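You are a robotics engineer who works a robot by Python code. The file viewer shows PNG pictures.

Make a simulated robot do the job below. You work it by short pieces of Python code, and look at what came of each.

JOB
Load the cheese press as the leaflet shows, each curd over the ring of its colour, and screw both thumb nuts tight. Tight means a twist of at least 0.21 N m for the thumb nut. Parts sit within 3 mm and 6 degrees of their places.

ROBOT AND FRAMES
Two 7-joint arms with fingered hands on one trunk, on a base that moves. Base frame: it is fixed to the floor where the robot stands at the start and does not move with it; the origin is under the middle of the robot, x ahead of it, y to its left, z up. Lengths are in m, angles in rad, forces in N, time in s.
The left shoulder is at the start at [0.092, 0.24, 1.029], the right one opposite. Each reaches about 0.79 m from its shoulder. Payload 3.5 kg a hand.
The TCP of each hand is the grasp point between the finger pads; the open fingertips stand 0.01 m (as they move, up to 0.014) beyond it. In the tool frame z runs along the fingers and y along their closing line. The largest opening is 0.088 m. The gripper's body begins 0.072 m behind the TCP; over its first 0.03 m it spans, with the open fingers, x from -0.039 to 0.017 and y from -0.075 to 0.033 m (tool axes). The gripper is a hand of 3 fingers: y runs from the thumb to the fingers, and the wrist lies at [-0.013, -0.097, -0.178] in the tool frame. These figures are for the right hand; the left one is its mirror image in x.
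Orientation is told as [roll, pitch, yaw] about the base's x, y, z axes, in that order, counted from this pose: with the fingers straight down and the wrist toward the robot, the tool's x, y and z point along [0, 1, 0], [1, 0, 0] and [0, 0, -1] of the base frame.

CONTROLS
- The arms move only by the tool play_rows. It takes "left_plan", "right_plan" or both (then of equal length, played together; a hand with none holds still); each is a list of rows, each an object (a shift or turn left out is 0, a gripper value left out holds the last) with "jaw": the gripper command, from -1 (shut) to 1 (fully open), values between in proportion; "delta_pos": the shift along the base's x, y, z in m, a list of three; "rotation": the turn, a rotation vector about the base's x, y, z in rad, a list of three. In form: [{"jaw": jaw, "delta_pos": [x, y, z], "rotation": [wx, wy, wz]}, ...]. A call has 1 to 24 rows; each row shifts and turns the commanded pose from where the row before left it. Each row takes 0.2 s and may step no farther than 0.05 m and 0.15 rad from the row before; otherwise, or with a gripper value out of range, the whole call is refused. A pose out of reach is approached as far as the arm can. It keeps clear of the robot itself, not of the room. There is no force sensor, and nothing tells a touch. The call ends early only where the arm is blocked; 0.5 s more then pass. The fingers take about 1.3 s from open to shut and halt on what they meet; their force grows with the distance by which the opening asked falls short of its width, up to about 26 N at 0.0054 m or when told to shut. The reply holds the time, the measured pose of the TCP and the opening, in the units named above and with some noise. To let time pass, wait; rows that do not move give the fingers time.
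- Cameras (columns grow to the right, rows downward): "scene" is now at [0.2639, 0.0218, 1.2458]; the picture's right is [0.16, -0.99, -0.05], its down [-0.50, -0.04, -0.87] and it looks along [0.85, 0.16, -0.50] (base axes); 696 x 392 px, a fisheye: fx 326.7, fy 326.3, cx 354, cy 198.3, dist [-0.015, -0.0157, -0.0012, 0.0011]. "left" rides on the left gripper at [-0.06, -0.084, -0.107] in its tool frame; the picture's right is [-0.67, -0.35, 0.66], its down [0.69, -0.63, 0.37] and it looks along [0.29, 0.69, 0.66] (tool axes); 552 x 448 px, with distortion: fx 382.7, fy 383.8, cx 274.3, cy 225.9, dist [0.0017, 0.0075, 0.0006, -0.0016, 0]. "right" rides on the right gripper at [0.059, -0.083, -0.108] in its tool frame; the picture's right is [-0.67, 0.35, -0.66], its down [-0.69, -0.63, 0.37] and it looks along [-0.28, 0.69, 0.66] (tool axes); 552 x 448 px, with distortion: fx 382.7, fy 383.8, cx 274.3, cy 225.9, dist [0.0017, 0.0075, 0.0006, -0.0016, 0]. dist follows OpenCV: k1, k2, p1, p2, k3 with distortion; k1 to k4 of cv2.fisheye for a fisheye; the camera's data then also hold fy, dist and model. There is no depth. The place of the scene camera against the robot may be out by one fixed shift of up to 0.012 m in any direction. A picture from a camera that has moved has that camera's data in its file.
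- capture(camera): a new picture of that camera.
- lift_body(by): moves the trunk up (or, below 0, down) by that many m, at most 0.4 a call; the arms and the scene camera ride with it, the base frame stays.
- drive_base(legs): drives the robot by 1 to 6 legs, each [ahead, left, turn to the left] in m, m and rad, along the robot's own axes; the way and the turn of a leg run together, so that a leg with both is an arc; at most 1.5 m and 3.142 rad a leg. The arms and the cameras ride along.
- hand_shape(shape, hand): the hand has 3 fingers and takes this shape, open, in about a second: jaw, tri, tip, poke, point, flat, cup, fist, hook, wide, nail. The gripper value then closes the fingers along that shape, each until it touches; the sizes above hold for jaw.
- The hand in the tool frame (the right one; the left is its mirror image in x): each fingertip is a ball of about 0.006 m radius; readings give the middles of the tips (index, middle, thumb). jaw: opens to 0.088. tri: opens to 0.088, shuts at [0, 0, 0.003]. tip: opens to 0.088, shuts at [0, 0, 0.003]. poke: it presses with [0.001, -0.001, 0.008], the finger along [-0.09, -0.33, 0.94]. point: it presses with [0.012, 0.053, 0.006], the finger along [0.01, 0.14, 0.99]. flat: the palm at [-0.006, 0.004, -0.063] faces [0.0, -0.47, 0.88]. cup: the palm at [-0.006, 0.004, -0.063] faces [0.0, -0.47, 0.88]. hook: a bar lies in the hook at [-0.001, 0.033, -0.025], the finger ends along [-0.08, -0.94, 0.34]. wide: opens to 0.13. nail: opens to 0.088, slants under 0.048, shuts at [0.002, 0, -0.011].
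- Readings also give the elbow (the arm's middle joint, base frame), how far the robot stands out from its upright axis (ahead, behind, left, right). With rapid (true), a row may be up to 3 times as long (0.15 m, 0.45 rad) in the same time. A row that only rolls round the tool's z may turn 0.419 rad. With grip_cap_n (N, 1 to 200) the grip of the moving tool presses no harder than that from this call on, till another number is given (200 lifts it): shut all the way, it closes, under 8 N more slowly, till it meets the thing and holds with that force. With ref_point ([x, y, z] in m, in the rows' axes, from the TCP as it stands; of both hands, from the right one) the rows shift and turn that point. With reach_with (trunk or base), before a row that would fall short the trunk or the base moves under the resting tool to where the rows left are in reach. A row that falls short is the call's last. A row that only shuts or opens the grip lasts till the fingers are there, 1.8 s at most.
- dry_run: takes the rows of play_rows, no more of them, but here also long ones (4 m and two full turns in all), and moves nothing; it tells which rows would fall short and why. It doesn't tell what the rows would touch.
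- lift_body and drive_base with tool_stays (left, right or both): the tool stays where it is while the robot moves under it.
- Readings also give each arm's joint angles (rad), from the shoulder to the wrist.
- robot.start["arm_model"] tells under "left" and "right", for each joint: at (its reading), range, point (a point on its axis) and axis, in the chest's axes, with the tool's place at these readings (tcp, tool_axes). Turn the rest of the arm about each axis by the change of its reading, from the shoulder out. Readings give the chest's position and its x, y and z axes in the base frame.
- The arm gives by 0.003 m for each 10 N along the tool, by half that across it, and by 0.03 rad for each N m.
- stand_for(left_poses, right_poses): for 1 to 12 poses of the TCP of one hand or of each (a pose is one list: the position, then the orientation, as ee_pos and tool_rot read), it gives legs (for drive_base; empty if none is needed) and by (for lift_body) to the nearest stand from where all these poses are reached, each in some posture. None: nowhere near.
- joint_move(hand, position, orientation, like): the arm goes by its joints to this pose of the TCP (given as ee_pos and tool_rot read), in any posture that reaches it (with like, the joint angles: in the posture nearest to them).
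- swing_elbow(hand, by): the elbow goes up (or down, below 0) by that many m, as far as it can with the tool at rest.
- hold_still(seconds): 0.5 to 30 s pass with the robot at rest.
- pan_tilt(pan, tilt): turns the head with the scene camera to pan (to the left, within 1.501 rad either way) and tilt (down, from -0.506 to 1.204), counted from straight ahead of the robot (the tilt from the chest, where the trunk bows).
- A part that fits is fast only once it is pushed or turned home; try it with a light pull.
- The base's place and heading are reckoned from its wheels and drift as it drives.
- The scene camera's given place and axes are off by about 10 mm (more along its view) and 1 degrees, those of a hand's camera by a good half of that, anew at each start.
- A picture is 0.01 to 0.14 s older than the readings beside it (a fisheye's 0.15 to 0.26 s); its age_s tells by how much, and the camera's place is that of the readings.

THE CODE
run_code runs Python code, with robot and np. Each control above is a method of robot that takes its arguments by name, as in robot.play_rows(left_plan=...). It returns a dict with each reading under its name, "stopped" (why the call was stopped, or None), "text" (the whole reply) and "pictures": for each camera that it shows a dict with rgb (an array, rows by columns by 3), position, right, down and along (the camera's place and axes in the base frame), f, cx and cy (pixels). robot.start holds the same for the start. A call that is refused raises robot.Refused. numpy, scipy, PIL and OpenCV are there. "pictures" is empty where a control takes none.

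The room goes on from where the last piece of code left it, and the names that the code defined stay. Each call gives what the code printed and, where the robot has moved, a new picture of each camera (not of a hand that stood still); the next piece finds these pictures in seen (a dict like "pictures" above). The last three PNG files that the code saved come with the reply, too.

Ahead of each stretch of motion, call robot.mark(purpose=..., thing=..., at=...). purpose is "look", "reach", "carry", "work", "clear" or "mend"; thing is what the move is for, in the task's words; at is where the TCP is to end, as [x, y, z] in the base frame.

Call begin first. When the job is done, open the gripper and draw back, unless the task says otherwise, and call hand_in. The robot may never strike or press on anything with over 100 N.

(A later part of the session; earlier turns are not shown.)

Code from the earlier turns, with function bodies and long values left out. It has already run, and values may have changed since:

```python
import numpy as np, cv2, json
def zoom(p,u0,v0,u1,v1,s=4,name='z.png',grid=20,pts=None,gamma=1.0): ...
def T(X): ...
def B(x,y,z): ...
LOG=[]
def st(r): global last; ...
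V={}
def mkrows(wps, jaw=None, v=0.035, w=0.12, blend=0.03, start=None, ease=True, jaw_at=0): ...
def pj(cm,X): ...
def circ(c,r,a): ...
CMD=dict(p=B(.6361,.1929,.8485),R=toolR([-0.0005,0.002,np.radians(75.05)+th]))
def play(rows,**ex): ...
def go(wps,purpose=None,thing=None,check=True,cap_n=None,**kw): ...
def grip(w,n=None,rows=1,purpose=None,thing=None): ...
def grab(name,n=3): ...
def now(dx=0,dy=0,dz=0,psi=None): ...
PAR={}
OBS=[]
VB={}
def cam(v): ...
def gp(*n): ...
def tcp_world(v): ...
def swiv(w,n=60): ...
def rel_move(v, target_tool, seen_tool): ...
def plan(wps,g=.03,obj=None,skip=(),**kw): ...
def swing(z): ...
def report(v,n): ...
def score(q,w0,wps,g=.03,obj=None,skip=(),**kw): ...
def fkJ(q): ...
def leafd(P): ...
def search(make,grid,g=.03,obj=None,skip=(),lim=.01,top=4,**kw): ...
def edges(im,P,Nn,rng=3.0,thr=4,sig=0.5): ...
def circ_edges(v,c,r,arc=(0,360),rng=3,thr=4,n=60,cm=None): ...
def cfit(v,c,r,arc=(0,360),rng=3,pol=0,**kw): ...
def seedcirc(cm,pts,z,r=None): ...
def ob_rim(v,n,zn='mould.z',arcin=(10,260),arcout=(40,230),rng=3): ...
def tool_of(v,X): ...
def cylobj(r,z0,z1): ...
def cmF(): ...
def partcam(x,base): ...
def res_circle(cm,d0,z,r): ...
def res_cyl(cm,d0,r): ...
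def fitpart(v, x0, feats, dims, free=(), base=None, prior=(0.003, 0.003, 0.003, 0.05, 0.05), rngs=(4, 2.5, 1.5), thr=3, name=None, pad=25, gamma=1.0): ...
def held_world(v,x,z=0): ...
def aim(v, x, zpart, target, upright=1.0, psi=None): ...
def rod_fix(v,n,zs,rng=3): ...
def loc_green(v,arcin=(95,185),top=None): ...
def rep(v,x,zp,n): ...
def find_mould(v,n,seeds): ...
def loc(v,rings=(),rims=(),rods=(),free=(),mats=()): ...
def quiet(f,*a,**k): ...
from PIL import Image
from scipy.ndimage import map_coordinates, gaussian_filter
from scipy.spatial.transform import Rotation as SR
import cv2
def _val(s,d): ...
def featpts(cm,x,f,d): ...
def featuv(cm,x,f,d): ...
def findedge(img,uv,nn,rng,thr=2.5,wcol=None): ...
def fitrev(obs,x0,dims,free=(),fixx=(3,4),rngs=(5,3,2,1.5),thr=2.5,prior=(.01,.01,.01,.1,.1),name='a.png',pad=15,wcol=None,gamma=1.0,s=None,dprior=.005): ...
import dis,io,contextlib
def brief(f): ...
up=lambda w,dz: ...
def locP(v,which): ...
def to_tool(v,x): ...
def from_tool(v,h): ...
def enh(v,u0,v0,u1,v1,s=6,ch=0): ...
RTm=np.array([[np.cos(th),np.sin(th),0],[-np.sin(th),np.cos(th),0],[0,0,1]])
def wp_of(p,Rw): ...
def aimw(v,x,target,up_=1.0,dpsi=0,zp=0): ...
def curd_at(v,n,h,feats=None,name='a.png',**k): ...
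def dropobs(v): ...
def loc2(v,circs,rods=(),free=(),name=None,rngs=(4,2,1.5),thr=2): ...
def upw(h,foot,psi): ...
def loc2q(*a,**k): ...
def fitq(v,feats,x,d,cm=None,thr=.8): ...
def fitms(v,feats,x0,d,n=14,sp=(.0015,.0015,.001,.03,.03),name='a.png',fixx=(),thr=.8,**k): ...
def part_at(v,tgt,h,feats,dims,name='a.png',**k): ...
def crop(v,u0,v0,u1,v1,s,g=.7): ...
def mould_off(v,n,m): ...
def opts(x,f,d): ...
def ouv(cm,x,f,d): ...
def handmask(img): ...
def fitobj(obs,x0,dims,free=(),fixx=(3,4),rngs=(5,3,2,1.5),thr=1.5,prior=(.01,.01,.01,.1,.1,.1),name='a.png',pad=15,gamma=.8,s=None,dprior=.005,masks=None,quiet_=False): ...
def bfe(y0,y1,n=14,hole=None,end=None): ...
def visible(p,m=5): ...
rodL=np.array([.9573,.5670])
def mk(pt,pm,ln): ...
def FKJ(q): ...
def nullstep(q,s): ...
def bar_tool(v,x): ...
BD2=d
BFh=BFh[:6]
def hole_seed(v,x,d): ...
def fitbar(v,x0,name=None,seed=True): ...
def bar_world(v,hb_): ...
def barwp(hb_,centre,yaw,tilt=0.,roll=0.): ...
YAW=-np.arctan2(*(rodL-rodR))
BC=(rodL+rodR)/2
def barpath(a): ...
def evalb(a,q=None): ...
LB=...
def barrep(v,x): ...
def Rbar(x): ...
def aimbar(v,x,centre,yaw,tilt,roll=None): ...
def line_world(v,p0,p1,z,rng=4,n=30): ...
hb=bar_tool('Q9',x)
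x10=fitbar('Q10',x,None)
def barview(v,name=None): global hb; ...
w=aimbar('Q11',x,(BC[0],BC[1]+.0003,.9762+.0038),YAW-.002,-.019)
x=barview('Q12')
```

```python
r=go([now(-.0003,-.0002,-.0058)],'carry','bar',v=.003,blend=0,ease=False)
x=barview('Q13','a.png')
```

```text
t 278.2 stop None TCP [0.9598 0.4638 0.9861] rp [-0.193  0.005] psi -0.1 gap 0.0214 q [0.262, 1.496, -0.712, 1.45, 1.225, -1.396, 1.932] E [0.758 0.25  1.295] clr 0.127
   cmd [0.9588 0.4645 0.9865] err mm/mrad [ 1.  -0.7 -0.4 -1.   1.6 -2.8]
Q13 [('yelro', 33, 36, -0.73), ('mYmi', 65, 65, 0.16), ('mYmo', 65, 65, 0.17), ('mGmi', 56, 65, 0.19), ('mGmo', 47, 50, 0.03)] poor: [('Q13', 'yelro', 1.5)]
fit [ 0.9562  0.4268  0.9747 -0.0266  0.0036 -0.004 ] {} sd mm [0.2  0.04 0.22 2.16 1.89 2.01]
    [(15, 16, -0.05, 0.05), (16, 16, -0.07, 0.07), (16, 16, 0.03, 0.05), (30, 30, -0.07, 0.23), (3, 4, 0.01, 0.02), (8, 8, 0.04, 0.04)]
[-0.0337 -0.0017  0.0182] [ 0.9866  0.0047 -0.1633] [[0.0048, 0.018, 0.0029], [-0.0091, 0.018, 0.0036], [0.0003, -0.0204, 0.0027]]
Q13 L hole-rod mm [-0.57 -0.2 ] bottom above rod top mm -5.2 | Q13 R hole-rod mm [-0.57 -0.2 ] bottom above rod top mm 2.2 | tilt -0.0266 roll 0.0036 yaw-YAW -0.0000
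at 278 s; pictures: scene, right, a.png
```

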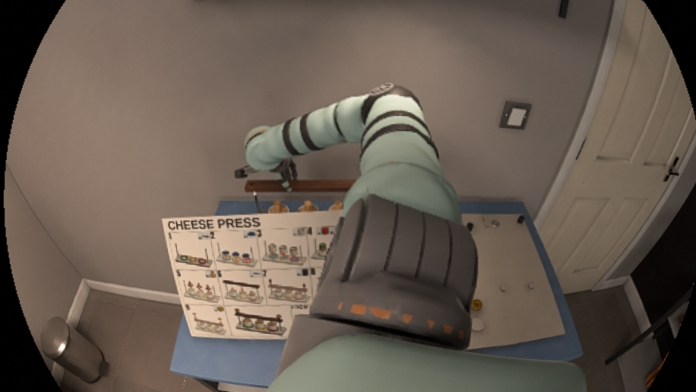

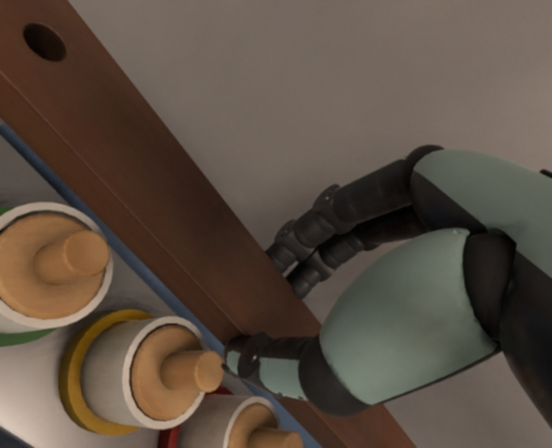

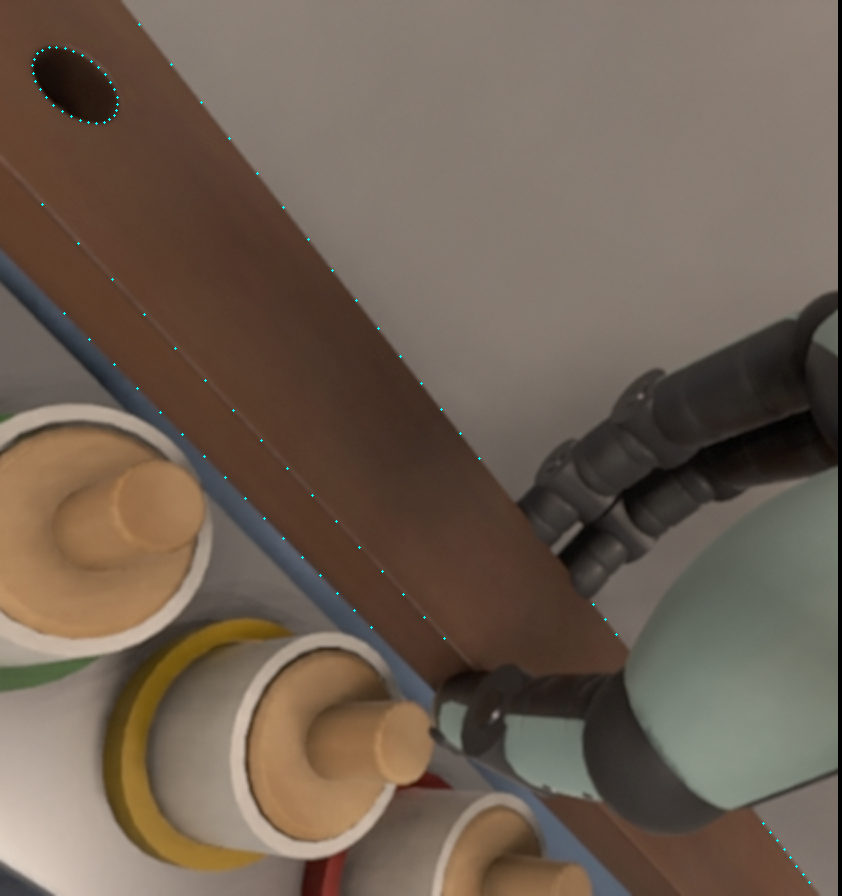

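```python
r=go([now(0,0,-.003)],'carry','bar',v=.002,blend=0,ease=False)
x=barview('Q14')
```

```text
t 278.8 stop None TCP [0.958  0.4647 0.9847] rp [-0.195  0.006] psi -0.1 gap 0.0214 q [0.262, 1.491, -0.714, 1.447, 1.22, -1.393, 1.932] E [0.763 0.251 1.294] clr 0.125
   cmd [0.9588 0.4645 0.9835] err mm/mrad [-0.7  0.2  1.2 -3.   2.6 -3.8]
Q14 [('yelro', 34, 36, -0.78), ('mYmi', 65, 65, 0.26), ('mYmo', 64, 65, 0.22), ('mGmi', 55, 65, 0.17), ('mGmo', 46, 50, 0.04)] poor: [('Q14', 'yelro', 1.6)]
[-0.0336 -0.0016  0.0185] [ 0.9851  0.0045 -0.1722] [[0.0048, 0.018, 0.0029], [-0.0091, 0.018, 0.0036], [0.0003, -0.0204, 0.0027]]
Q14 L hole-rod mm [-0.45 -0.31] bottom above rod top mm -6.8 | Q14 R hole-rod mm [-0.68 -0.36] bottom above rod top mm -1.7 | tilt -0.0183 roll 0.0037 yaw-YAW -0.0008
at 279 s; pictures: scene
```

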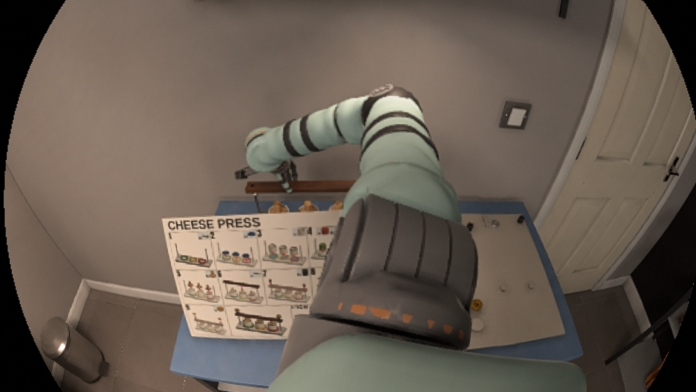

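```python
r=go([now(.0003,.0002,-.010)],'carry','bar',v=.003,blend=0)
x=barview('Q15','a.png')
```

```text
t 280.1 stop None TCP [0.9584 0.4642 0.9741] rp [-0.193  0.006] psi 0.1 gap 0.0215 q [0.262, 1.466, -0.721, 1.426, 1.196, -1.377, 1.929] E [0.765 0.248 1.286] clr 0.119
   cmd [0.9591 0.4647 0.9735] err mm/mrad [-0.7 -0.5  0.6 -1.   2.6 -0.8]
Q15 [('yelro', 33, 36, -0.85), ('mYmi', 65, 65, 0.21), ('mYmo', 58, 65, 0.25), ('mGmi', 53, 65, 0.17), ('mGmo', 38, 50, 0.01)] poor: [('Q15', 'yelro', 1.8)]
fit [ 0.9567  0.427   0.9613 -0.0043 -0.0053 -0.0012] {} sd mm [0.22 0.05 0.23 2.47 2.19 2.34]
    [(15, 16, 0.02, 0.05), (16, 16, -0.01, 0.12), (15, 16, 0.04, 0.16), (25, 30, 0.01, 0.16), (3, 4, -0.02, 0.03), (8, 8, 0.04, 0.05)]
[-0.0331 -0.0016  0.019 ] [ 0.9828  0.003  -0.1849] [[0.0048, 0.018, 0.0029], [-0.0091, 0.018, 0.0036], [0.0007, -0.0195, 0.0028]]
Q15 L hole-rod mm [-0.4  -0.05] bottom above rod top mm -15.5 | Q15 R hole-rod mm [ 0.35 -0.15] bottom above rod top mm -14.3 | tilt -0.0043 roll -0.0053 yaw-YAW 0.0027
at 280 s; pictures: scene, right, a.png
```

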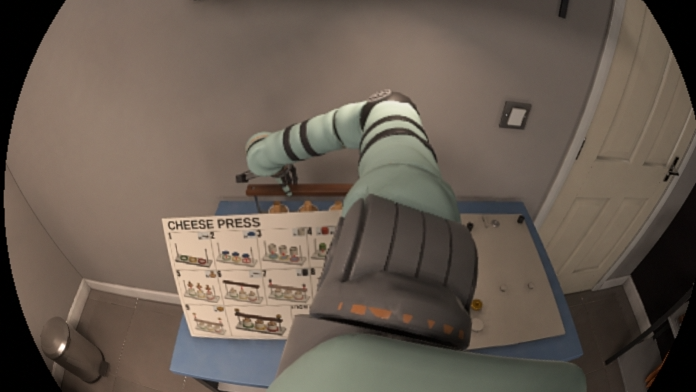

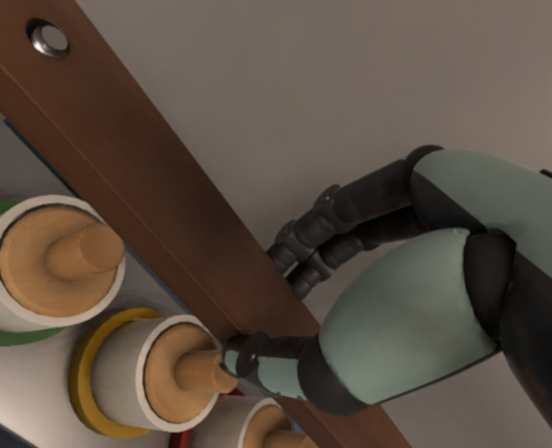

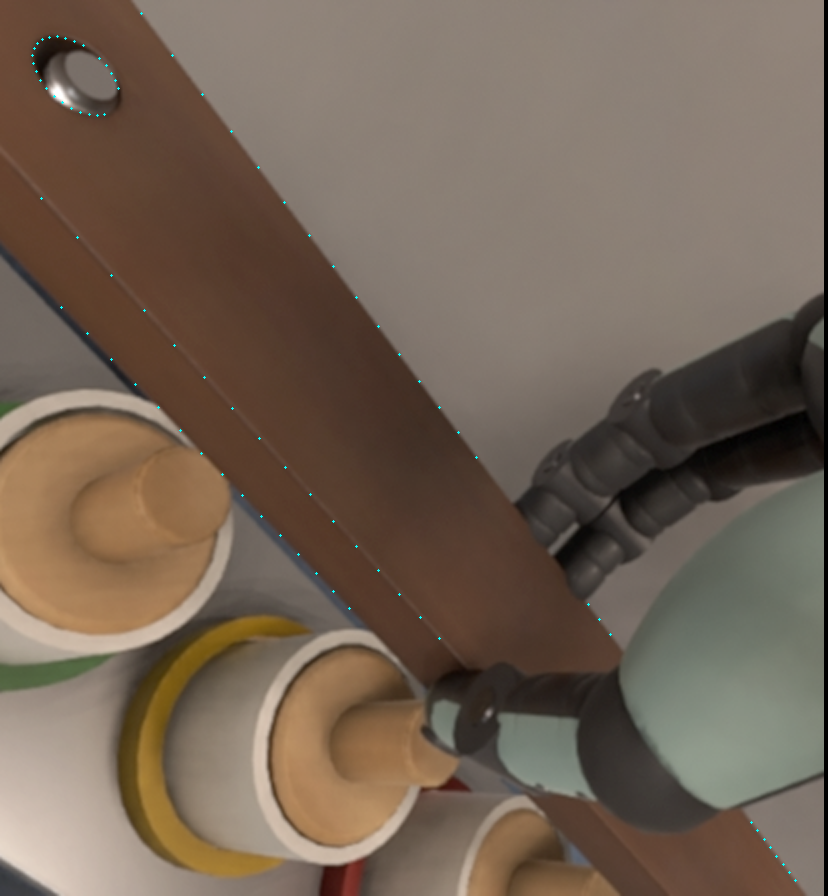

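```python
_=plan([now(0,0,-.038)],g=.028,skip=('rodL','rodR'))
r=go([now(0,0,-.038)],'carry','bar',v=.005,blend=0)
LB=dict(circs=[('yel','ro',[(95,230)]),('mY','mi',[(100,260)]),('mY','mo',[(100,260)]),('mG','mi',[(110,260)]),('mG','mo',[(120,260)])])
BFh0=list(BFh); BFh[3]=('o',(0,'S','hb'),'rh',[(120,270)],10)
grab('Q16'); loc2q('Q16',**LB,name='b.png')
x=fitbar('Q16',bar_world('Q16',hb),'a.png',seed=False); hb=bar_tool('Q16',x); print(hb); barrep('Q16',x)
```

```text
plan n 2 end q [ 0.27  1.37 -0.75  1.33  1.11 -1.32  1.92] E [0.76 0.26 1.26] maxdq 0.05 mg 1.08 err 0.000 {'mY': (0.042, 1, 1), 'fG': (0.041, 1, 0), 'fY': (0.031, 1, 1)}
t 282.1 stop None TCP [0.9589 0.4648 0.9473] rp [-0.191 -0.004] psi -0.2 gap 0.0221 q [0.267, 1.384, -0.738, 1.344, 1.122, -1.337, 1.918] E [0.755 0.259 1.267] clr 0.100
   cmd [0.9591 0.4647 0.9355] err mm/mrad [-0.2  0.1 11.8  1.  -7.4 -4.8]
Q16 [('yelro', 9, 33, -0.52), ('mYmi', 13, 40, -0.08), ('mYmo', 17, 40, 0.18), ('mGmi', 19, 37, 0.15), ('mGmo', 16, 35, -0.04)] poor: [('Q16', 'pose', 3.8), ('Q16', 'yelro', 1.9), ('Q16', 'mYmi', 2.0)]
fit [ 0.9545  0.4311  0.9247  0.0882 -0.034  -0.0119] {} sd mm [ 1.7   0.44  2.36 21.63  5.65 15.17]
    [(1, 16, 0.05, 0.05), (3, 16, 0.03, 0.2), (4, 16, -0.06, 0.47), (10, 15, -0.03, 0.29), (0, 4, 0, 0), (0, 8, 0, 0)]
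(array([-0.03  , -0.0028,  0.0262]), array([[-0.0268,  0.9602, -0.278 ],
       [ 0.9993,  0.0185, -0.0324],
       [-0.026 , -0.2786, -0.96  ]]))
Q16 L hole-rod mm [-1.36  3.54] bottom above rod top mm -39.1 | Q16 R hole-rod mm [-3.15  4.55] bottom above rod top mm -63.9 | tilt 0.0882 roll -0.0340 yaw-YAW -0.0079
at 282 s; pictures: scene, right, left, b.png, a.png
```

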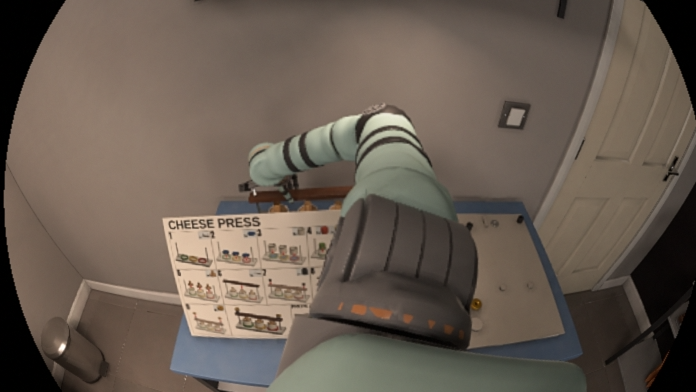

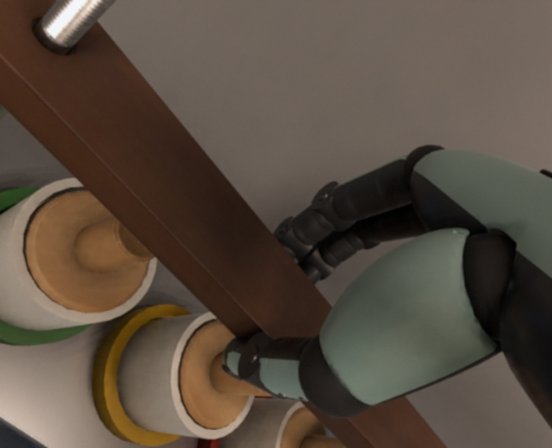

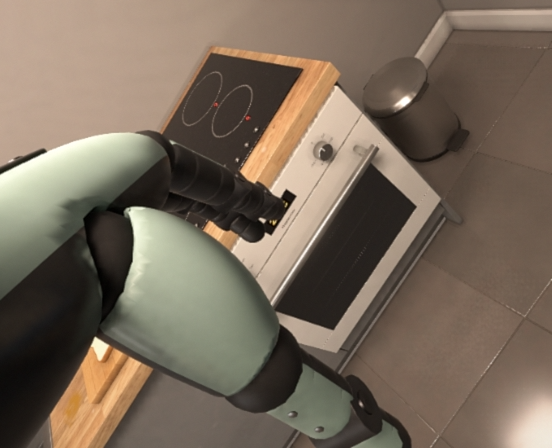

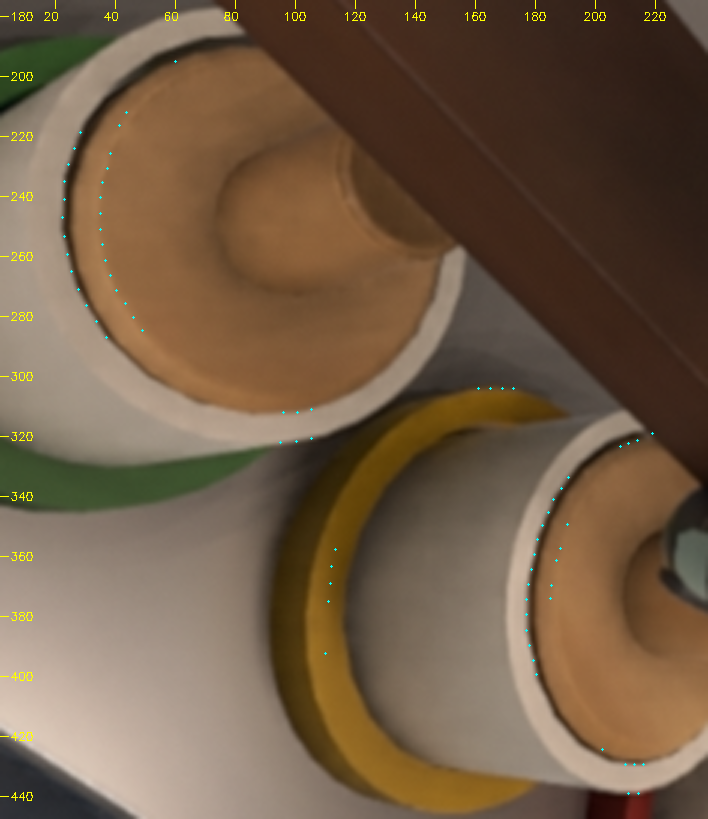

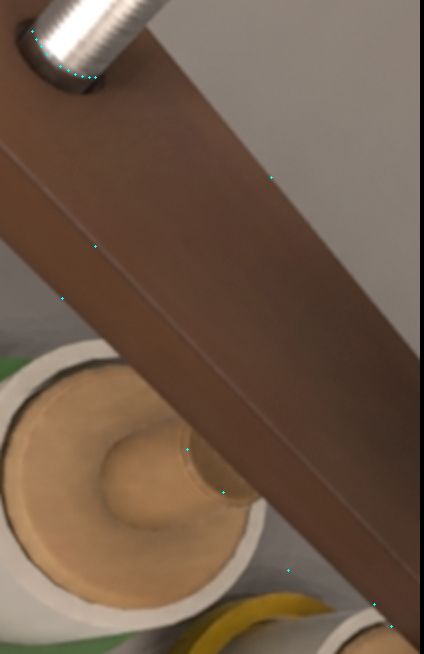

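```python
for r_ in LOG[-3:]: print(r_['time_s'],r_['chest position'],r_['chest axes'][0],r_['left_ee_pos'],r_['trunk travel left (down, up)'],r_['right_fingertips'],r_['right_finger_gap'],r_['robot x, y, heading'])
print(last['text'][:200])
# relocate this view from the readings only
dropobs('Q16'); OBS[:]=[o for o in OBS if o['v']!='Q16']
VB.pop('Q16',None)
for k in [k for k in PAR if k.startswith('Q16.')]: PAR.pop(k)
V['Q16']['contact']=True
print(tcp_world('Q16')[0])
loc2q('Q16',**LB,name='b.png',rngs=(5,3,2,1.5))
print(tcp_world('Q16')[0])
hb15=(np.array([-0.0331,-0.0016,0.019]),bar_tool('Q15',fitbar('Q15',[0.9567,0.427,0.9613,-0.0043,-0.0053,-0.0012],seed=False))[1])
x=fitbar('Q16',bar_world('Q16',hb15),'a.png',seed=False); hb=bar_tool('Q16',x); print(hb); barrep('Q16',x)
S8=robot.capture(camera='scene')['pictures']['scene']; zoom(S8,220,130,380,230,s=7,name='c.png',grid=10)
```

```text
278.8 [0.1232, 0.3558, 1.3275] [-0.0043, 0.9999, -0.0095] [-0.2482, 0.8027, 1.2706] [-0.403, 0.051] [[0.0048, 0.018, 0.0029], [-0.0091, 0.018, 0.0036], [0.0003, -0.0204, 0.0027]] 0.0214 [0.124, 0.3844, 1.576]
280.1 [0.1234, 0.3556, 1.3275] [-0.0043, 0.9999, -0.0094] [-0.248, 0.8026, 1.2707] [-0.403, 0.051] [[0.0048, 0.018, 0.0029], [-0.0091, 0.018, 0.0036], [0.0007, -0.0195, 0.0028]] 0.0215 [0.124, 0.3844, 1.576]
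282.1 [0.1212, 0.3534, 1.3276] [-0.0043, 1.0, -0.0081] [-0.2516, 0.8003, 1.2707] [-0.403, 0.051] [[0.0061, 0.0181, 0.0036], [-0.0089, 0.0182, 0.0032], [-0.0005, -0.021, 0.0031]] 0.0221 [0.1241, 0.3844, 1.576]
time_s: 282.1
left_ee_pos: [-0.2516, 0.8003, 1.2707]
left_tool_rot: [-0.001, -0.004, 1.575]
left_finger_gap: 0.0876
left_shape: jaw
left_fingertips: [[-0.0051, 0.0488, 0.0013], [0.009, 0.0495, 0.0032]
[0.9589 0.4647 0.9468]
Q16 [('yelro', 31, 33, -0.68), ('mYmi', 40, 40, 0.23), ('mYmo', 38, 40, 0.15), ('mGmi', 37, 37, 0.15), ('mGmo', 21, 35, -0.07)] poor: [('Q16', 'pose', 2.2)]
[0.9583 0.4628 0.9468]
fit [ 0.9636  0.4303  0.9142  0.1932 -0.0204  0.0465] {} sd mm [ 1.64  0.84  2.34 20.29  5.42 13.79]
    [(1, 16, -0.03, 0.03), (2, 16, -0.07, 0.16), (6, 16, 0.06, 0.25), (9, 15, -0.03, 0.63), (0, 4, 0, 0), (0, 8, 0, 0)]
(array([-0.026 ,  0.0052,  0.038 ]), array([[ 0.0385,  0.9285, -0.3693],
       [ 0.9988, -0.0475, -0.0154],
       [-0.0318, -0.3683, -0.9292]]))
Q16 L hole-rod mm [-0.43  0.6 ] bottom above rod top mm -35.3 | Q16 R hole-rod mm [14.22  5.98] bottom above rod top mm -88.7 | tilt 0.1932 roll -0.0204 yaw-YAW 0.0504
at 282 s; pictures: b.png, a.png, c.png
```

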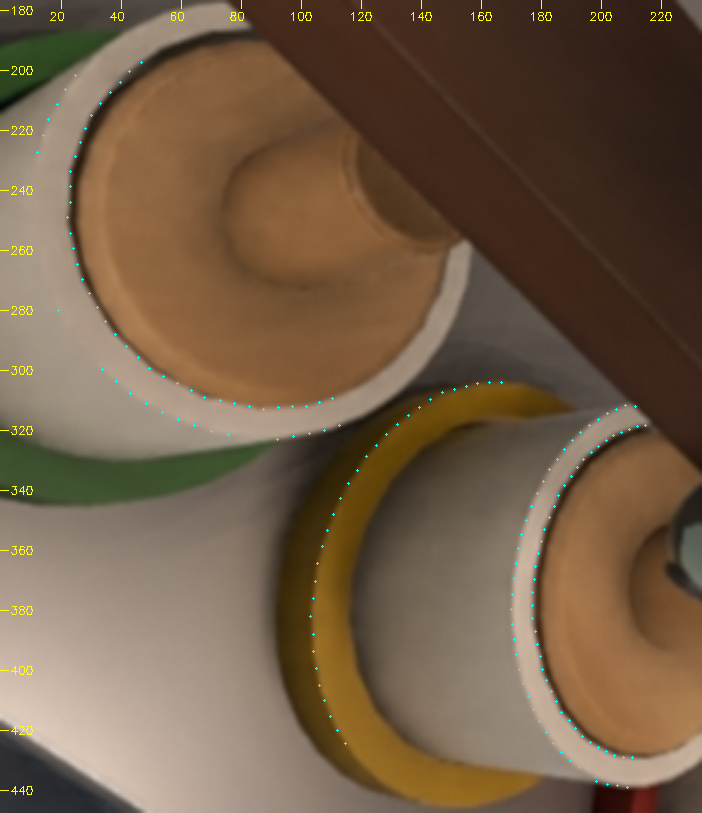

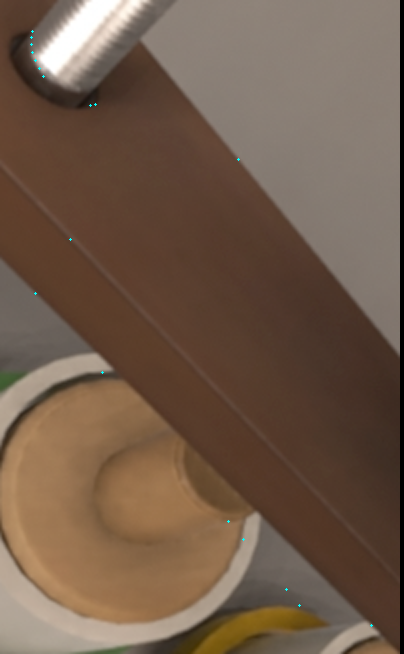

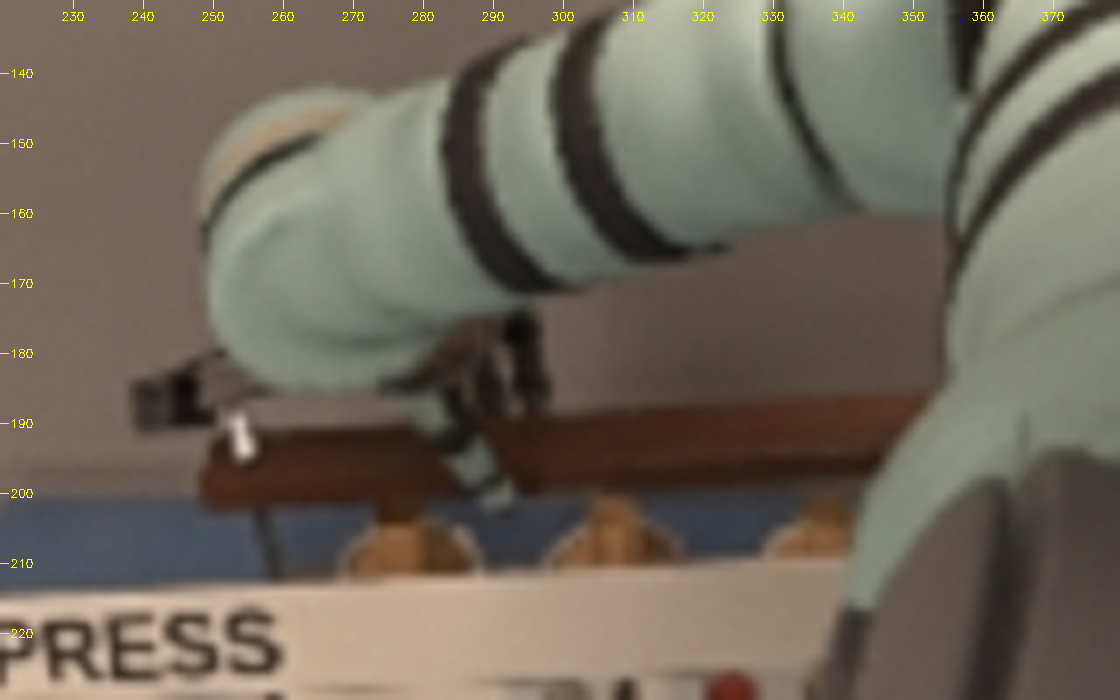

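```python
def barq(v,x,fs):
    img=gaussian_filter(V[v]['rgb'].astype(float),(.5,.5,0)); cm=cam(v); s=[]
    for f in fs:
        uv,nn=ouv(cm,x,f,BD2); e,ok=findedge(img,uv,nn,2,1.); s.append(np.mean(ok*np.exp(-(((e-uv)*nn).sum(1)/.7)**2)))
    return np.mean(s)
FS=[BFh[i] for i in (0,1,2,5)]
cand=[]
for z_ in np.arange(.922,.95,.001):
    for t_ in np.arange(-.08,.081,.008):
        xx=np.array([*BC,z_,t_,0,YAW]); cand.append((barq('Q16',xx,FS),z_,t_))
cand.sort(reverse=True); print(np.round(cand[:5],3))
x,_=fitobj([('Q16',BFh)],[*BC,cand[0][1],cand[0][2],0,YAW],BD2,fixx=(),rngs=(4,3,2,1.5),name='a.png',s=2)
hb=bar_tool('Q16',x); print(hb); barrep('Q16',x)
```

```text
[[ 0.522  0.947 -0.08 ]
 [ 0.345  0.945 -0.056]
 [ 0.281  0.946 -0.064]
 [ 0.268  0.933 -0.072]
 [ 0.245  0.947 -0.072]]
fit [ 0.9567  0.4255  0.9468 -0.0769 -0.0039 -0.0061] {} sd mm [0.2  0.06 0.2  2.25 1.87 2.19]
    [(15, 16, 0.04, 0.07), (16, 16, 0.03, 0.07), (16, 16, 0.02, 0.04), (15, 15, 0.07, 0.13), (3, 4, -0.04, 0.04), (7, 8, 0.04, 0.04)]
(array([-0.0367, -0.0016,  0.0069]), array([[-0.0056,  0.9941, -0.108 ],
       [ 1.    ,  0.0058,  0.0011],
       [ 0.0017, -0.108 , -0.9942]]))
Q16 L hole-rod mm [ 0.28 -1.95] bottom above rod top mm -40.2 | Q16 R hole-rod mm [-0.37 -1.21] bottom above rod top mm -18.7 | tilt -0.0769 roll -0.0039 yaw-YAW -0.0022
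at 282 s; pictures: a.png
```

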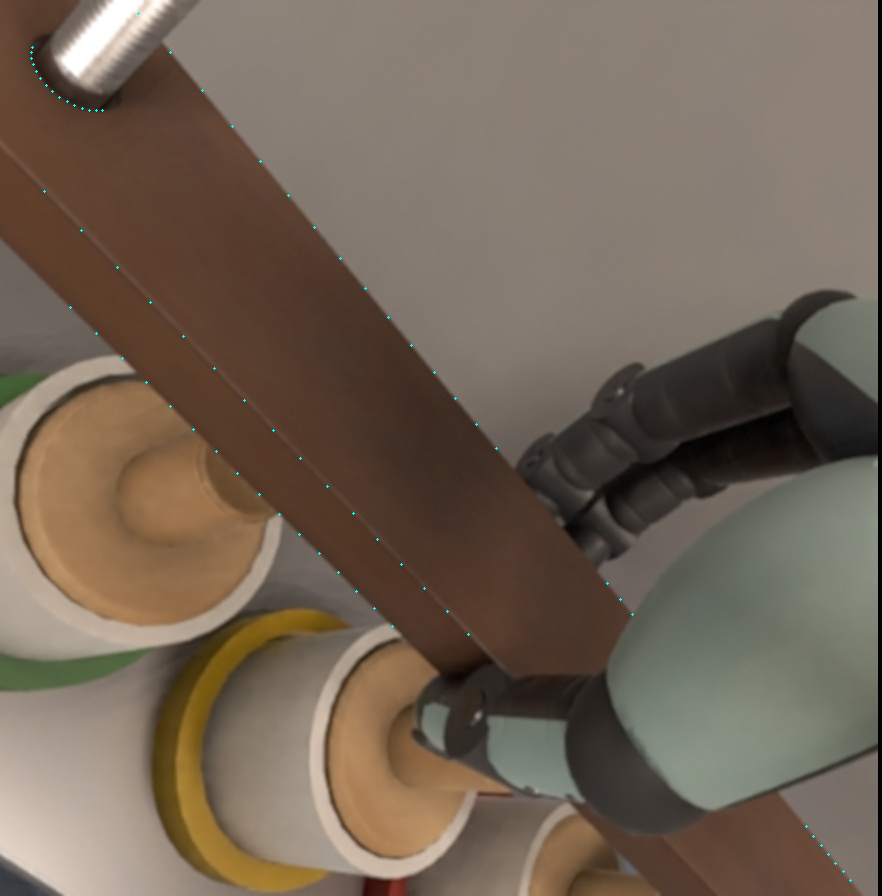

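```python
x16=x.copy()
def rod_lat(v,z0,z1,name=None):
    xx,d=fitrev([(v,[('s',z0,z1,'r',(1,-1),12)])],[*rodL,0],{'r':.004},free=('r',),fixx=(2,3,4),rngs=(5,3,2,1.5),name=name,thr=1,prior=(.0005,.0005,1,1,1),dprior=.0003,pad=30,s=8,gamma=.7)
    cm=cam(v); e=rodL-cm[1][:2]; e/=np.linalg.norm(e); n=np.array([-e[1],e[0]])
    print(v,'lateral dir',n.round(2),'rod seen - nominal mm %.2f'%(1e3*n@(xx[:2]-rodL))); return n,n@(xx[:2]-rodL)
rod_lat('Q16',.951,.961,'a.png')
x15=fitbar('Q15',[0.9567,0.427,0.9613,-0.0043,-0.0053,-0.0012],seed=False)
cm=cam('Q15'); zoom(V['Q15'],15,10,85,75,s=12,name='b.png',grid=10,gamma=.7,pts=pj(cm,circ([*rodL,.9762],.0027,np.linspace(0,6.28,24))))
xx,d=fitrev([('Q15',[('c',0,'r',[(0,360)],0,15)])],[*rodL,.9762],{'r':.0027},free=('r',),fixx=(2,3,4),rngs=(5,3,2,1.5),name='c.png',pad=20,s=12)
print((xx[:2]-rodL)*1e3)
```

```text
fit [0.9572 0.5678 0.     0.     0.    ] {'r': 0.0038} sd mm [0.52 0.4  0.36]
    [(12, 24, 0.01, 0.38)]
Q16 lateral dir [-0.31  0.95] rod seen - nominal mm 0.83
fit [0.9569 0.566  0.9762 0.     0.    ] {'r': 0.003} sd mm [0.03 0.02 0.02]
    [(23, 24, -0.01, 0.14)]
[-0.3569 -0.9977]
at 282 s; pictures: a.png, b.png, c.png
```

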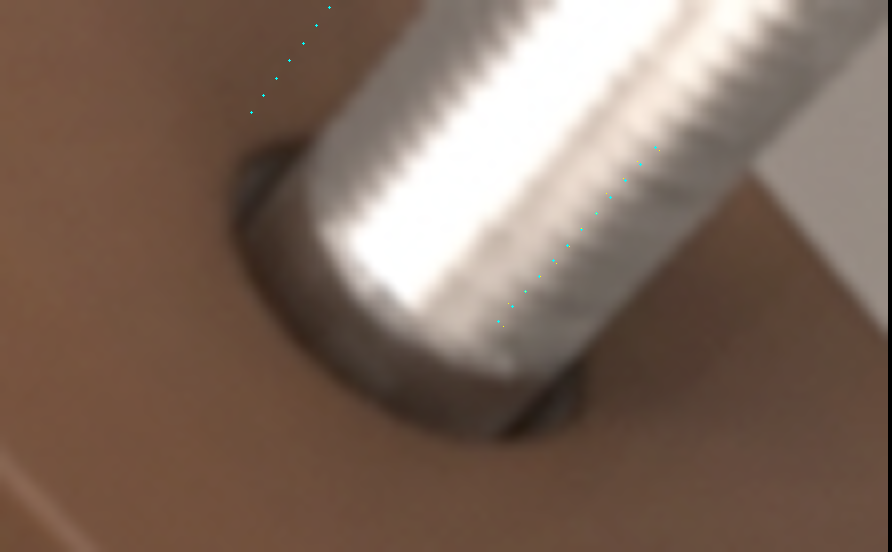

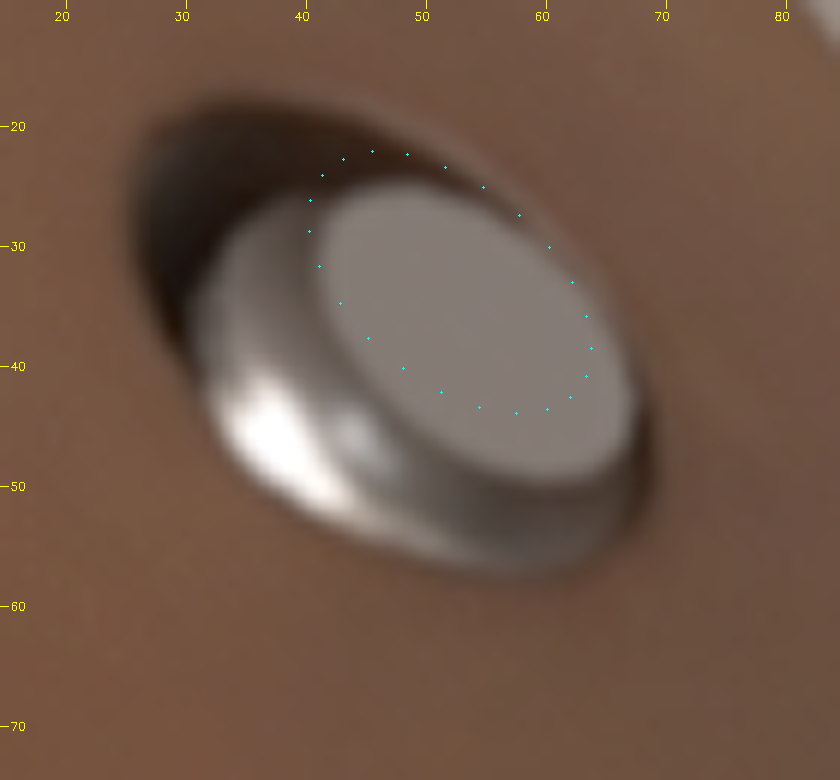

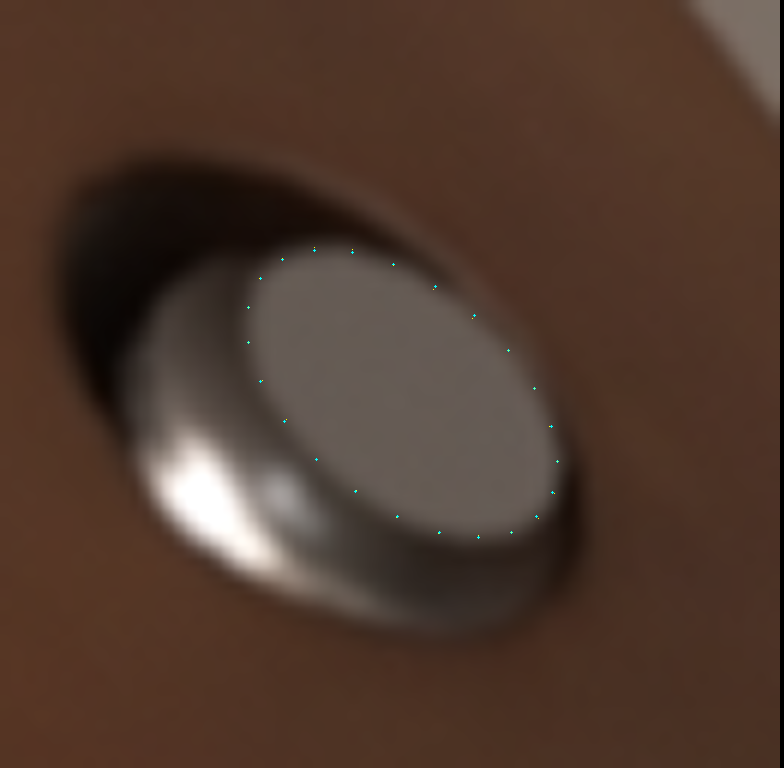

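```python
c15=V['Q15']['cmd']; c15p=T(c15[0] if not isinstance(c15,dict) else c15['p']); off15=tcp_world('Q15')[0]-c15p; print('unloaded offset',off15*1e3)
pt,Rw=tcp_world('Q16'); 
hR=opts(x16,('l',(0,-.14,.0068),(0,1,0),2),BD2)[0][0]
Rc=SR.from_rotvec([.070,0,0]).as_matrix()
pn=hR+Rc@(pt-hR)+[0,-.0003,0]; print(pt,pn)
w1=wp_of(np.r_[T(CMD['p'])[:2],pt[2]-off15[2]],RTm@CMD['R'])
w2=wp_of(pn-off15,Rc@RTm@CMD['R']); print(now(),w1,w2,sep='\n')
```

```text
unloaded offset [-0.7856 -1.6283  0.2977]
[0.9583 0.4628 0.9468] [0.9583 0.4633 0.9592]
(np.float64(0.9590732016554335), np.float64(0.46470437824615834), np.float64(0.9354612700889366), np.float64(0.10430432524064871), np.float64(11.002851825273714), np.float64(0.19429528681280236))
(0.9590732016554336, 0.4647043782461583, 0.9464756593725132, 0.10430432524064871, 11.002851825273714, 0.19429528681280236)
(0.9591217432168424, 0.46496869277887704, 0.9588592698951813, 0.11763847380591816, 6.992132628471341, 0.18652412017656841)
at 282 s; pictures: none, as the robot has not moved
```

```python
r=go([w1,w2],'mend','bar',v=.005,w=.025,blend=0)
def barview2(v,name='a.png',zr=None):
    global hb
    grab(v); loc2q(v,**LB,rngs=(5,3,2,1.5))
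    x0=bar_world(v,hb); cand=[]
    for dz in np.arange(-.004,.0041,.001):
        for dt in np.arange(-.08,.081,.008):
            xx=np.array([BC[0],BC[1]-.001,x0[2]+dz-.035*dt,x0[3]+dt,0,YAW]); cand.append((barq(v,xx,FS),xx))
    x=max(cand,key=lambda c:c[0])[1]
    x,_=fitobj([(v,BFh)],x,BD2,fixx=(),rngs=(4,3,2,1.5),name=None,quiet_=True)
    hb=bar_tool(v,x); print(np.round(hb[0],4),np.round(hb[1][:,1],4),np.round(V[v]['tips'],4).tolist(),'q %.2f'%barq(v,x,BFh)); barrep(v,x)
    top=opts(x,('l',(0,.14,'hb'),(0,1,0),2),BD2)[0][0]
    z0=top[2]+.001; z1=min(z0+.008,.972)
    if z1-z0>.002:
        with contextlib.redirect_stdout(io.StringIO()):
            xx,d=fitrev([(v,[('s',z0,z1,.0039,(1,-1),10)])],[top[0],top[1],0],{},fixx=(2,3,4),rngs=(5,3,2,1.5),name=name,thr=1,prior=(.001,.001,1,1,1),pad=30,s=8,gamma=.7)
        e=rodL-cam(v)[1][:2]; e/=np.linalg.norm(e); n=np.array([-e[1],e[0]])
        print('   hole top - rod, along',n.round(2),': %.2f mm'%(1e3*n@(top[:2]-xx[:2])),' rod-nominal %.2f'%(1e3*n@(xx[:2]-rodL)))
    else: zoom(V[v],5,5,95,85,s=8,name=name,gamma=.7)
    return x
x=barview2('Q17')
```

```text
t 283.9 stop None TCP [0.9587 0.4645 0.9508] rp [-0.128  0.001] psi 0.1 gap 0.0207 q [0.211, 1.442, -0.712, 1.419, 1.119, -1.272, 1.96] E [0.756 0.245 1.278] clr 0.103
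   cmd [0.9591 0.465  0.9589] err mm/mrad [-0.4 -0.4 -8.1 -6.  -2.3 -1. ]
Q17 [('yelro', 32, 33, -0.59), ('mYmi', 39, 40, 0.17), ('mYmo', 36, 40, 0.18), ('mGmi', 37, 37, 0.14), ('mGmo', 20, 35, -0.12)] poor: [('Q17', 'pose', 2.7)]
[-0.0362 -0.0017  0.009 ] [ 0.999   0.0081 -0.0442] [[0.0077, 0.0176, 0.0033], [-0.0087, 0.0192, 0.0039], [0.0015, -0.0191, 0.0025]] q 0.89
Q17 L hole-rod mm [ 0.3  -1.89] bottom above rod top mm -40.0 | Q17 R hole-rod mm [-0.57 -1.15] bottom above rod top mm -18.4 | tilt -0.0774 roll -0.0053 yaw-YAW -0.0029
   hole top - rod, along [-0.38  0.93] : -0.04 mm  rod-nominal -0.84
at 284 s; pictures: scene, right, left, a.png
```

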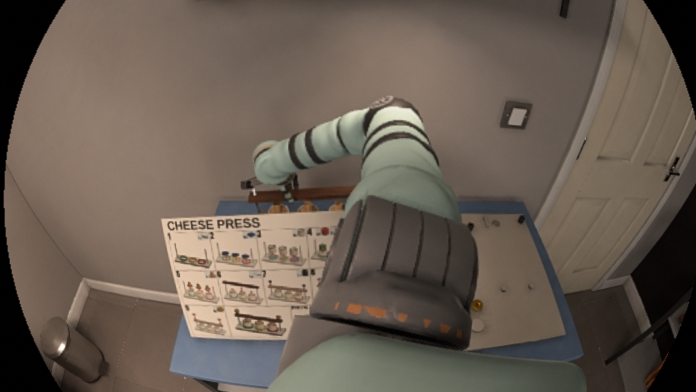

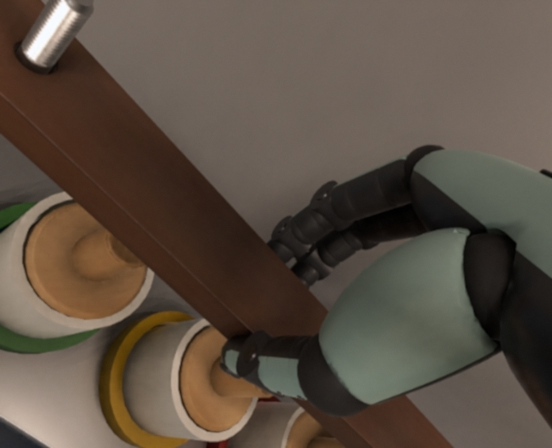

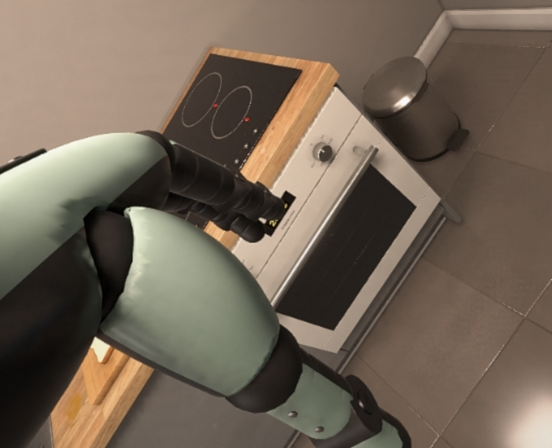

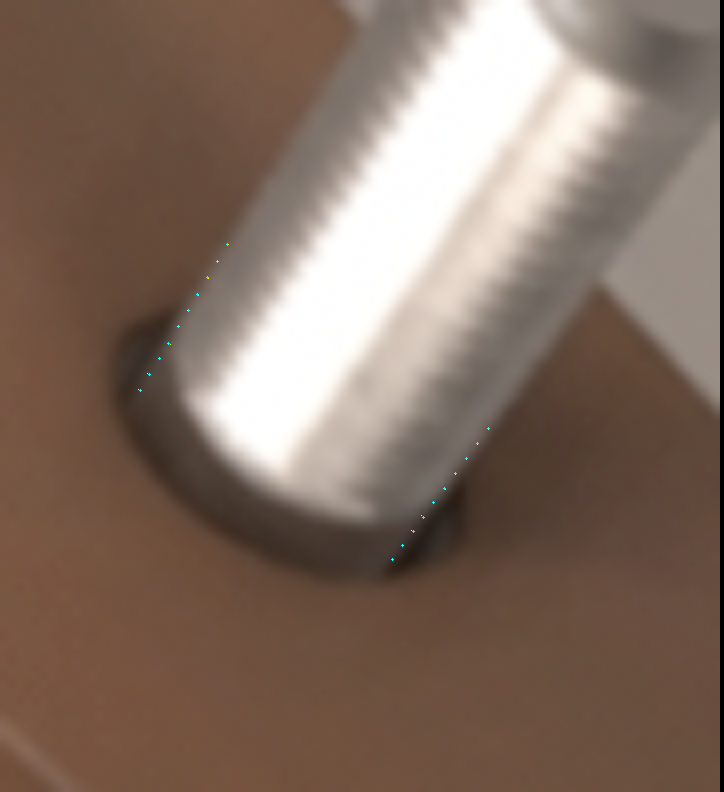

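```python
for v in ['Q13','Q15','Q16','Q17']:
    print(v,'vision',np.round(tcp_world(v)[0],4),'reading',np.round(T(V[v]['tcp']),4))
print(last['chest position'],last['robot x, y, heading'])
S9=robot.capture(camera='scene')['pictures']['scene']
def sc(p): return cv2.resize(p['rgb'][175:225,235:365].astype(np.uint8),None,fx=8,fy=8,interpolation=cv2.INTER_CUBIC)
Image.fromarray(np.vstack([sc(S8),sc(S9)])).save('a.png')
for v in ['Q15','Q16','Q17']:
    line_world(v,*[np.ravel(pj(cam(v),np.array([.9035,y_,.8382]))) for y_ in (.485,.455)],.8382,rng=8)
```

```text
Q13 vision [0.9579 0.4634 0.9861] reading [0.9598 0.4638 0.9861]
Q15 vision [0.9583 0.4631 0.9738] reading [0.9584 0.4642 0.9741]
Q16 vision [0.9583 0.4628 0.9468] reading [0.9589 0.4648 0.9473]
Q17 vision [0.9583 0.4625 0.9515] reading [0.9587 0.4645 0.9508]
[0.126, 0.3566, 1.3283] [0.124, 0.3844, 1.576]
Q15 X at Y=.427: 0.9025  yaw -0.0033  n 10  Y range 0.45..0.46 rms 0.01 mm
Q16 X at Y=.427: 0.9025  yaw -0.0016  n 21  Y range 0.45..0.48 rms 0.02 mm
Q17 X at Y=.427: 0.9026  yaw -0.0008  n 24  Y range 0.46..0.48 rms 0.02 mm
at 284 s; pictures: a.png
```

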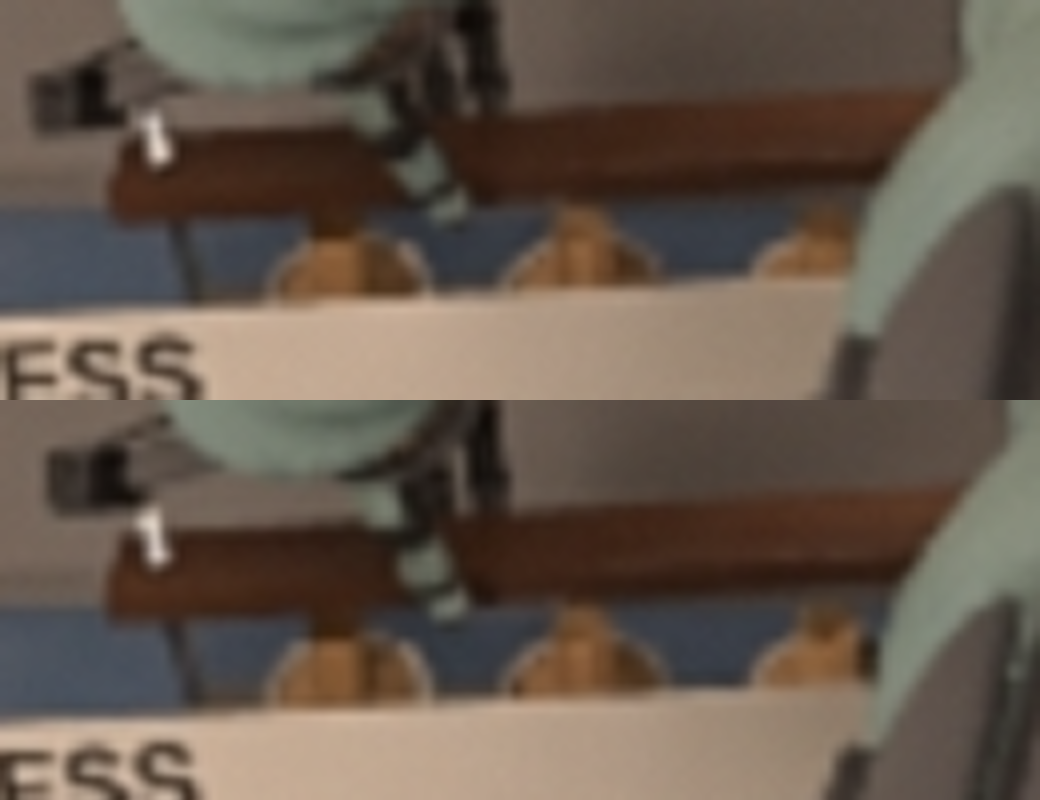

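```python
wpress=(.9568,.347,.984,3,4,0)
top_at=lambda Y,x=x:(x[2]+.0135+(Y-x[1])*x[3])
print('bar top there',top_at(.347))
wl=now(0,0,-.0075)
_=plan([wl,up(wl,.04),(.957,.40,.995,2,5,0),wpress,up(wpress,-.04)],g=.05,skip=('fG','fY','fR'))
r=go([wl],'mend','bar',v=.004,blend=0,ease=False)
grip(.05,200,purpose='mend',thing='bar')
grab('Q18')
```

```text
bar top there 0.9665816933095417
plan n 7 end q [-0.19  1.69 -0.74  1.58  0.87 -0.78  2.13] E [0.75 0.19 1.34] maxdq 0.16 mg 0.76 err 0.000 {'wall': (0.027, 0, 4)}
t 284.7 stop None TCP [0.959  0.4645 0.9514] rp [-0.126 -0.002] psi 0.1 gap 0.0208 q [0.215, 1.433, -0.714, 1.403, 1.108, -1.265, 1.955] E [0.76  0.248 1.278] clr 0.104
   cmd [0.9591 0.465  0.9514] err mm/mrad [-0.1 -0.5  0.  -4.  -5.3 -1. ]
t 286.1 stop None TCP [0.9588 0.4642 0.9522] rp [-0.126 -0.002] psi 0.1 gap 0.0506 q [0.215, 1.433, -0.712, 1.403, 1.11, -1.265, 1.953] E [0.76  0.248 1.278] clr 0.104
   cmd [0.9591 0.465  0.9514] err mm/mrad [-0.3 -0.8  0.8 -4.  -5.3 -1. ]
[[0.0054, 0.031, 0.004], [-0.0089, 0.0317, 0.0037], [0.0001, -0.0326, 0.0028]]
at 286 s; pictures: scene, right
```

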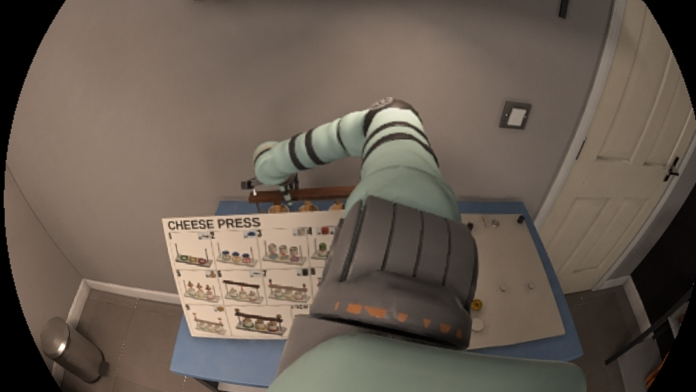

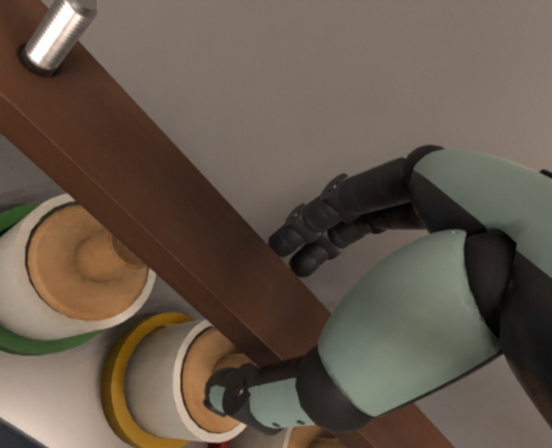

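```python
wps=[now(0,0,.04),(.957,.40,.995,2,5,0),wpress]
for ja in (.4,3):
    try: print(ja,[r_.get('jaw') for r_ in mkrows(wps,jaw=0,jaw_at=ja,v=.022,start=(CMD['p'],CMD['R']))])
    except Exception as e: print(ja,e)
rows=mkrows(wps,v=.022,start=(CMD['p'],CMD['R']))
zz=np.cumsum([r_['delta_pos'][2] for r_ in rows]); print(np.round(zz,3))
k=int(np.argmax(zz>.034))+1
for i,r_ in enumerate(rows):
    r_.pop('jaw',None)
    if i>=k: r_['jaw']=-1.
print(k,len(rows),robot.dry_run(right_plan=rows)['text'][:100])
robot.mark(purpose='mend',thing='bar',at=[float(a) for a in B(*wpress[:3])])
r=play(rows); print(last['right_fingertips'])
grab('Q19')
```

```text
0.4 [None, -1.0, -1.0, -1.0, -1.0, -1.0, -1.0, -1.0]
3 [None, None, None, -1.0, -1.0, -1.0, -1.0, -1.0]
[0.011 0.03  0.041 0.042 0.042 0.039 0.035 0.033]
3 8 every row is in reach
right fingertips at the last pose, as now bent (base frame): [[0.846, 0.619, 0
t 288.3 stop None TCP [0.9572 0.3466 0.9843] rp [-0.073  0.002] psi 2.9 gap 0.0022 q [-0.225, 1.855, -0.735, 1.665, 0.962, -0.726, 2.129] E [0.748 0.209 1.391] clr 0.116
   cmd [0.9568 0.347  0.984 ] err mm/mrad [ 0.4 -0.4  0.3 -3.3  1.8 -2.3]
[[0.0047, 0.0051, 0.0036], [-0.0095, 0.0077, 0.0047], [0.0008, -0.012, 0.0029]]
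at 288 s; pictures: scene, right
```

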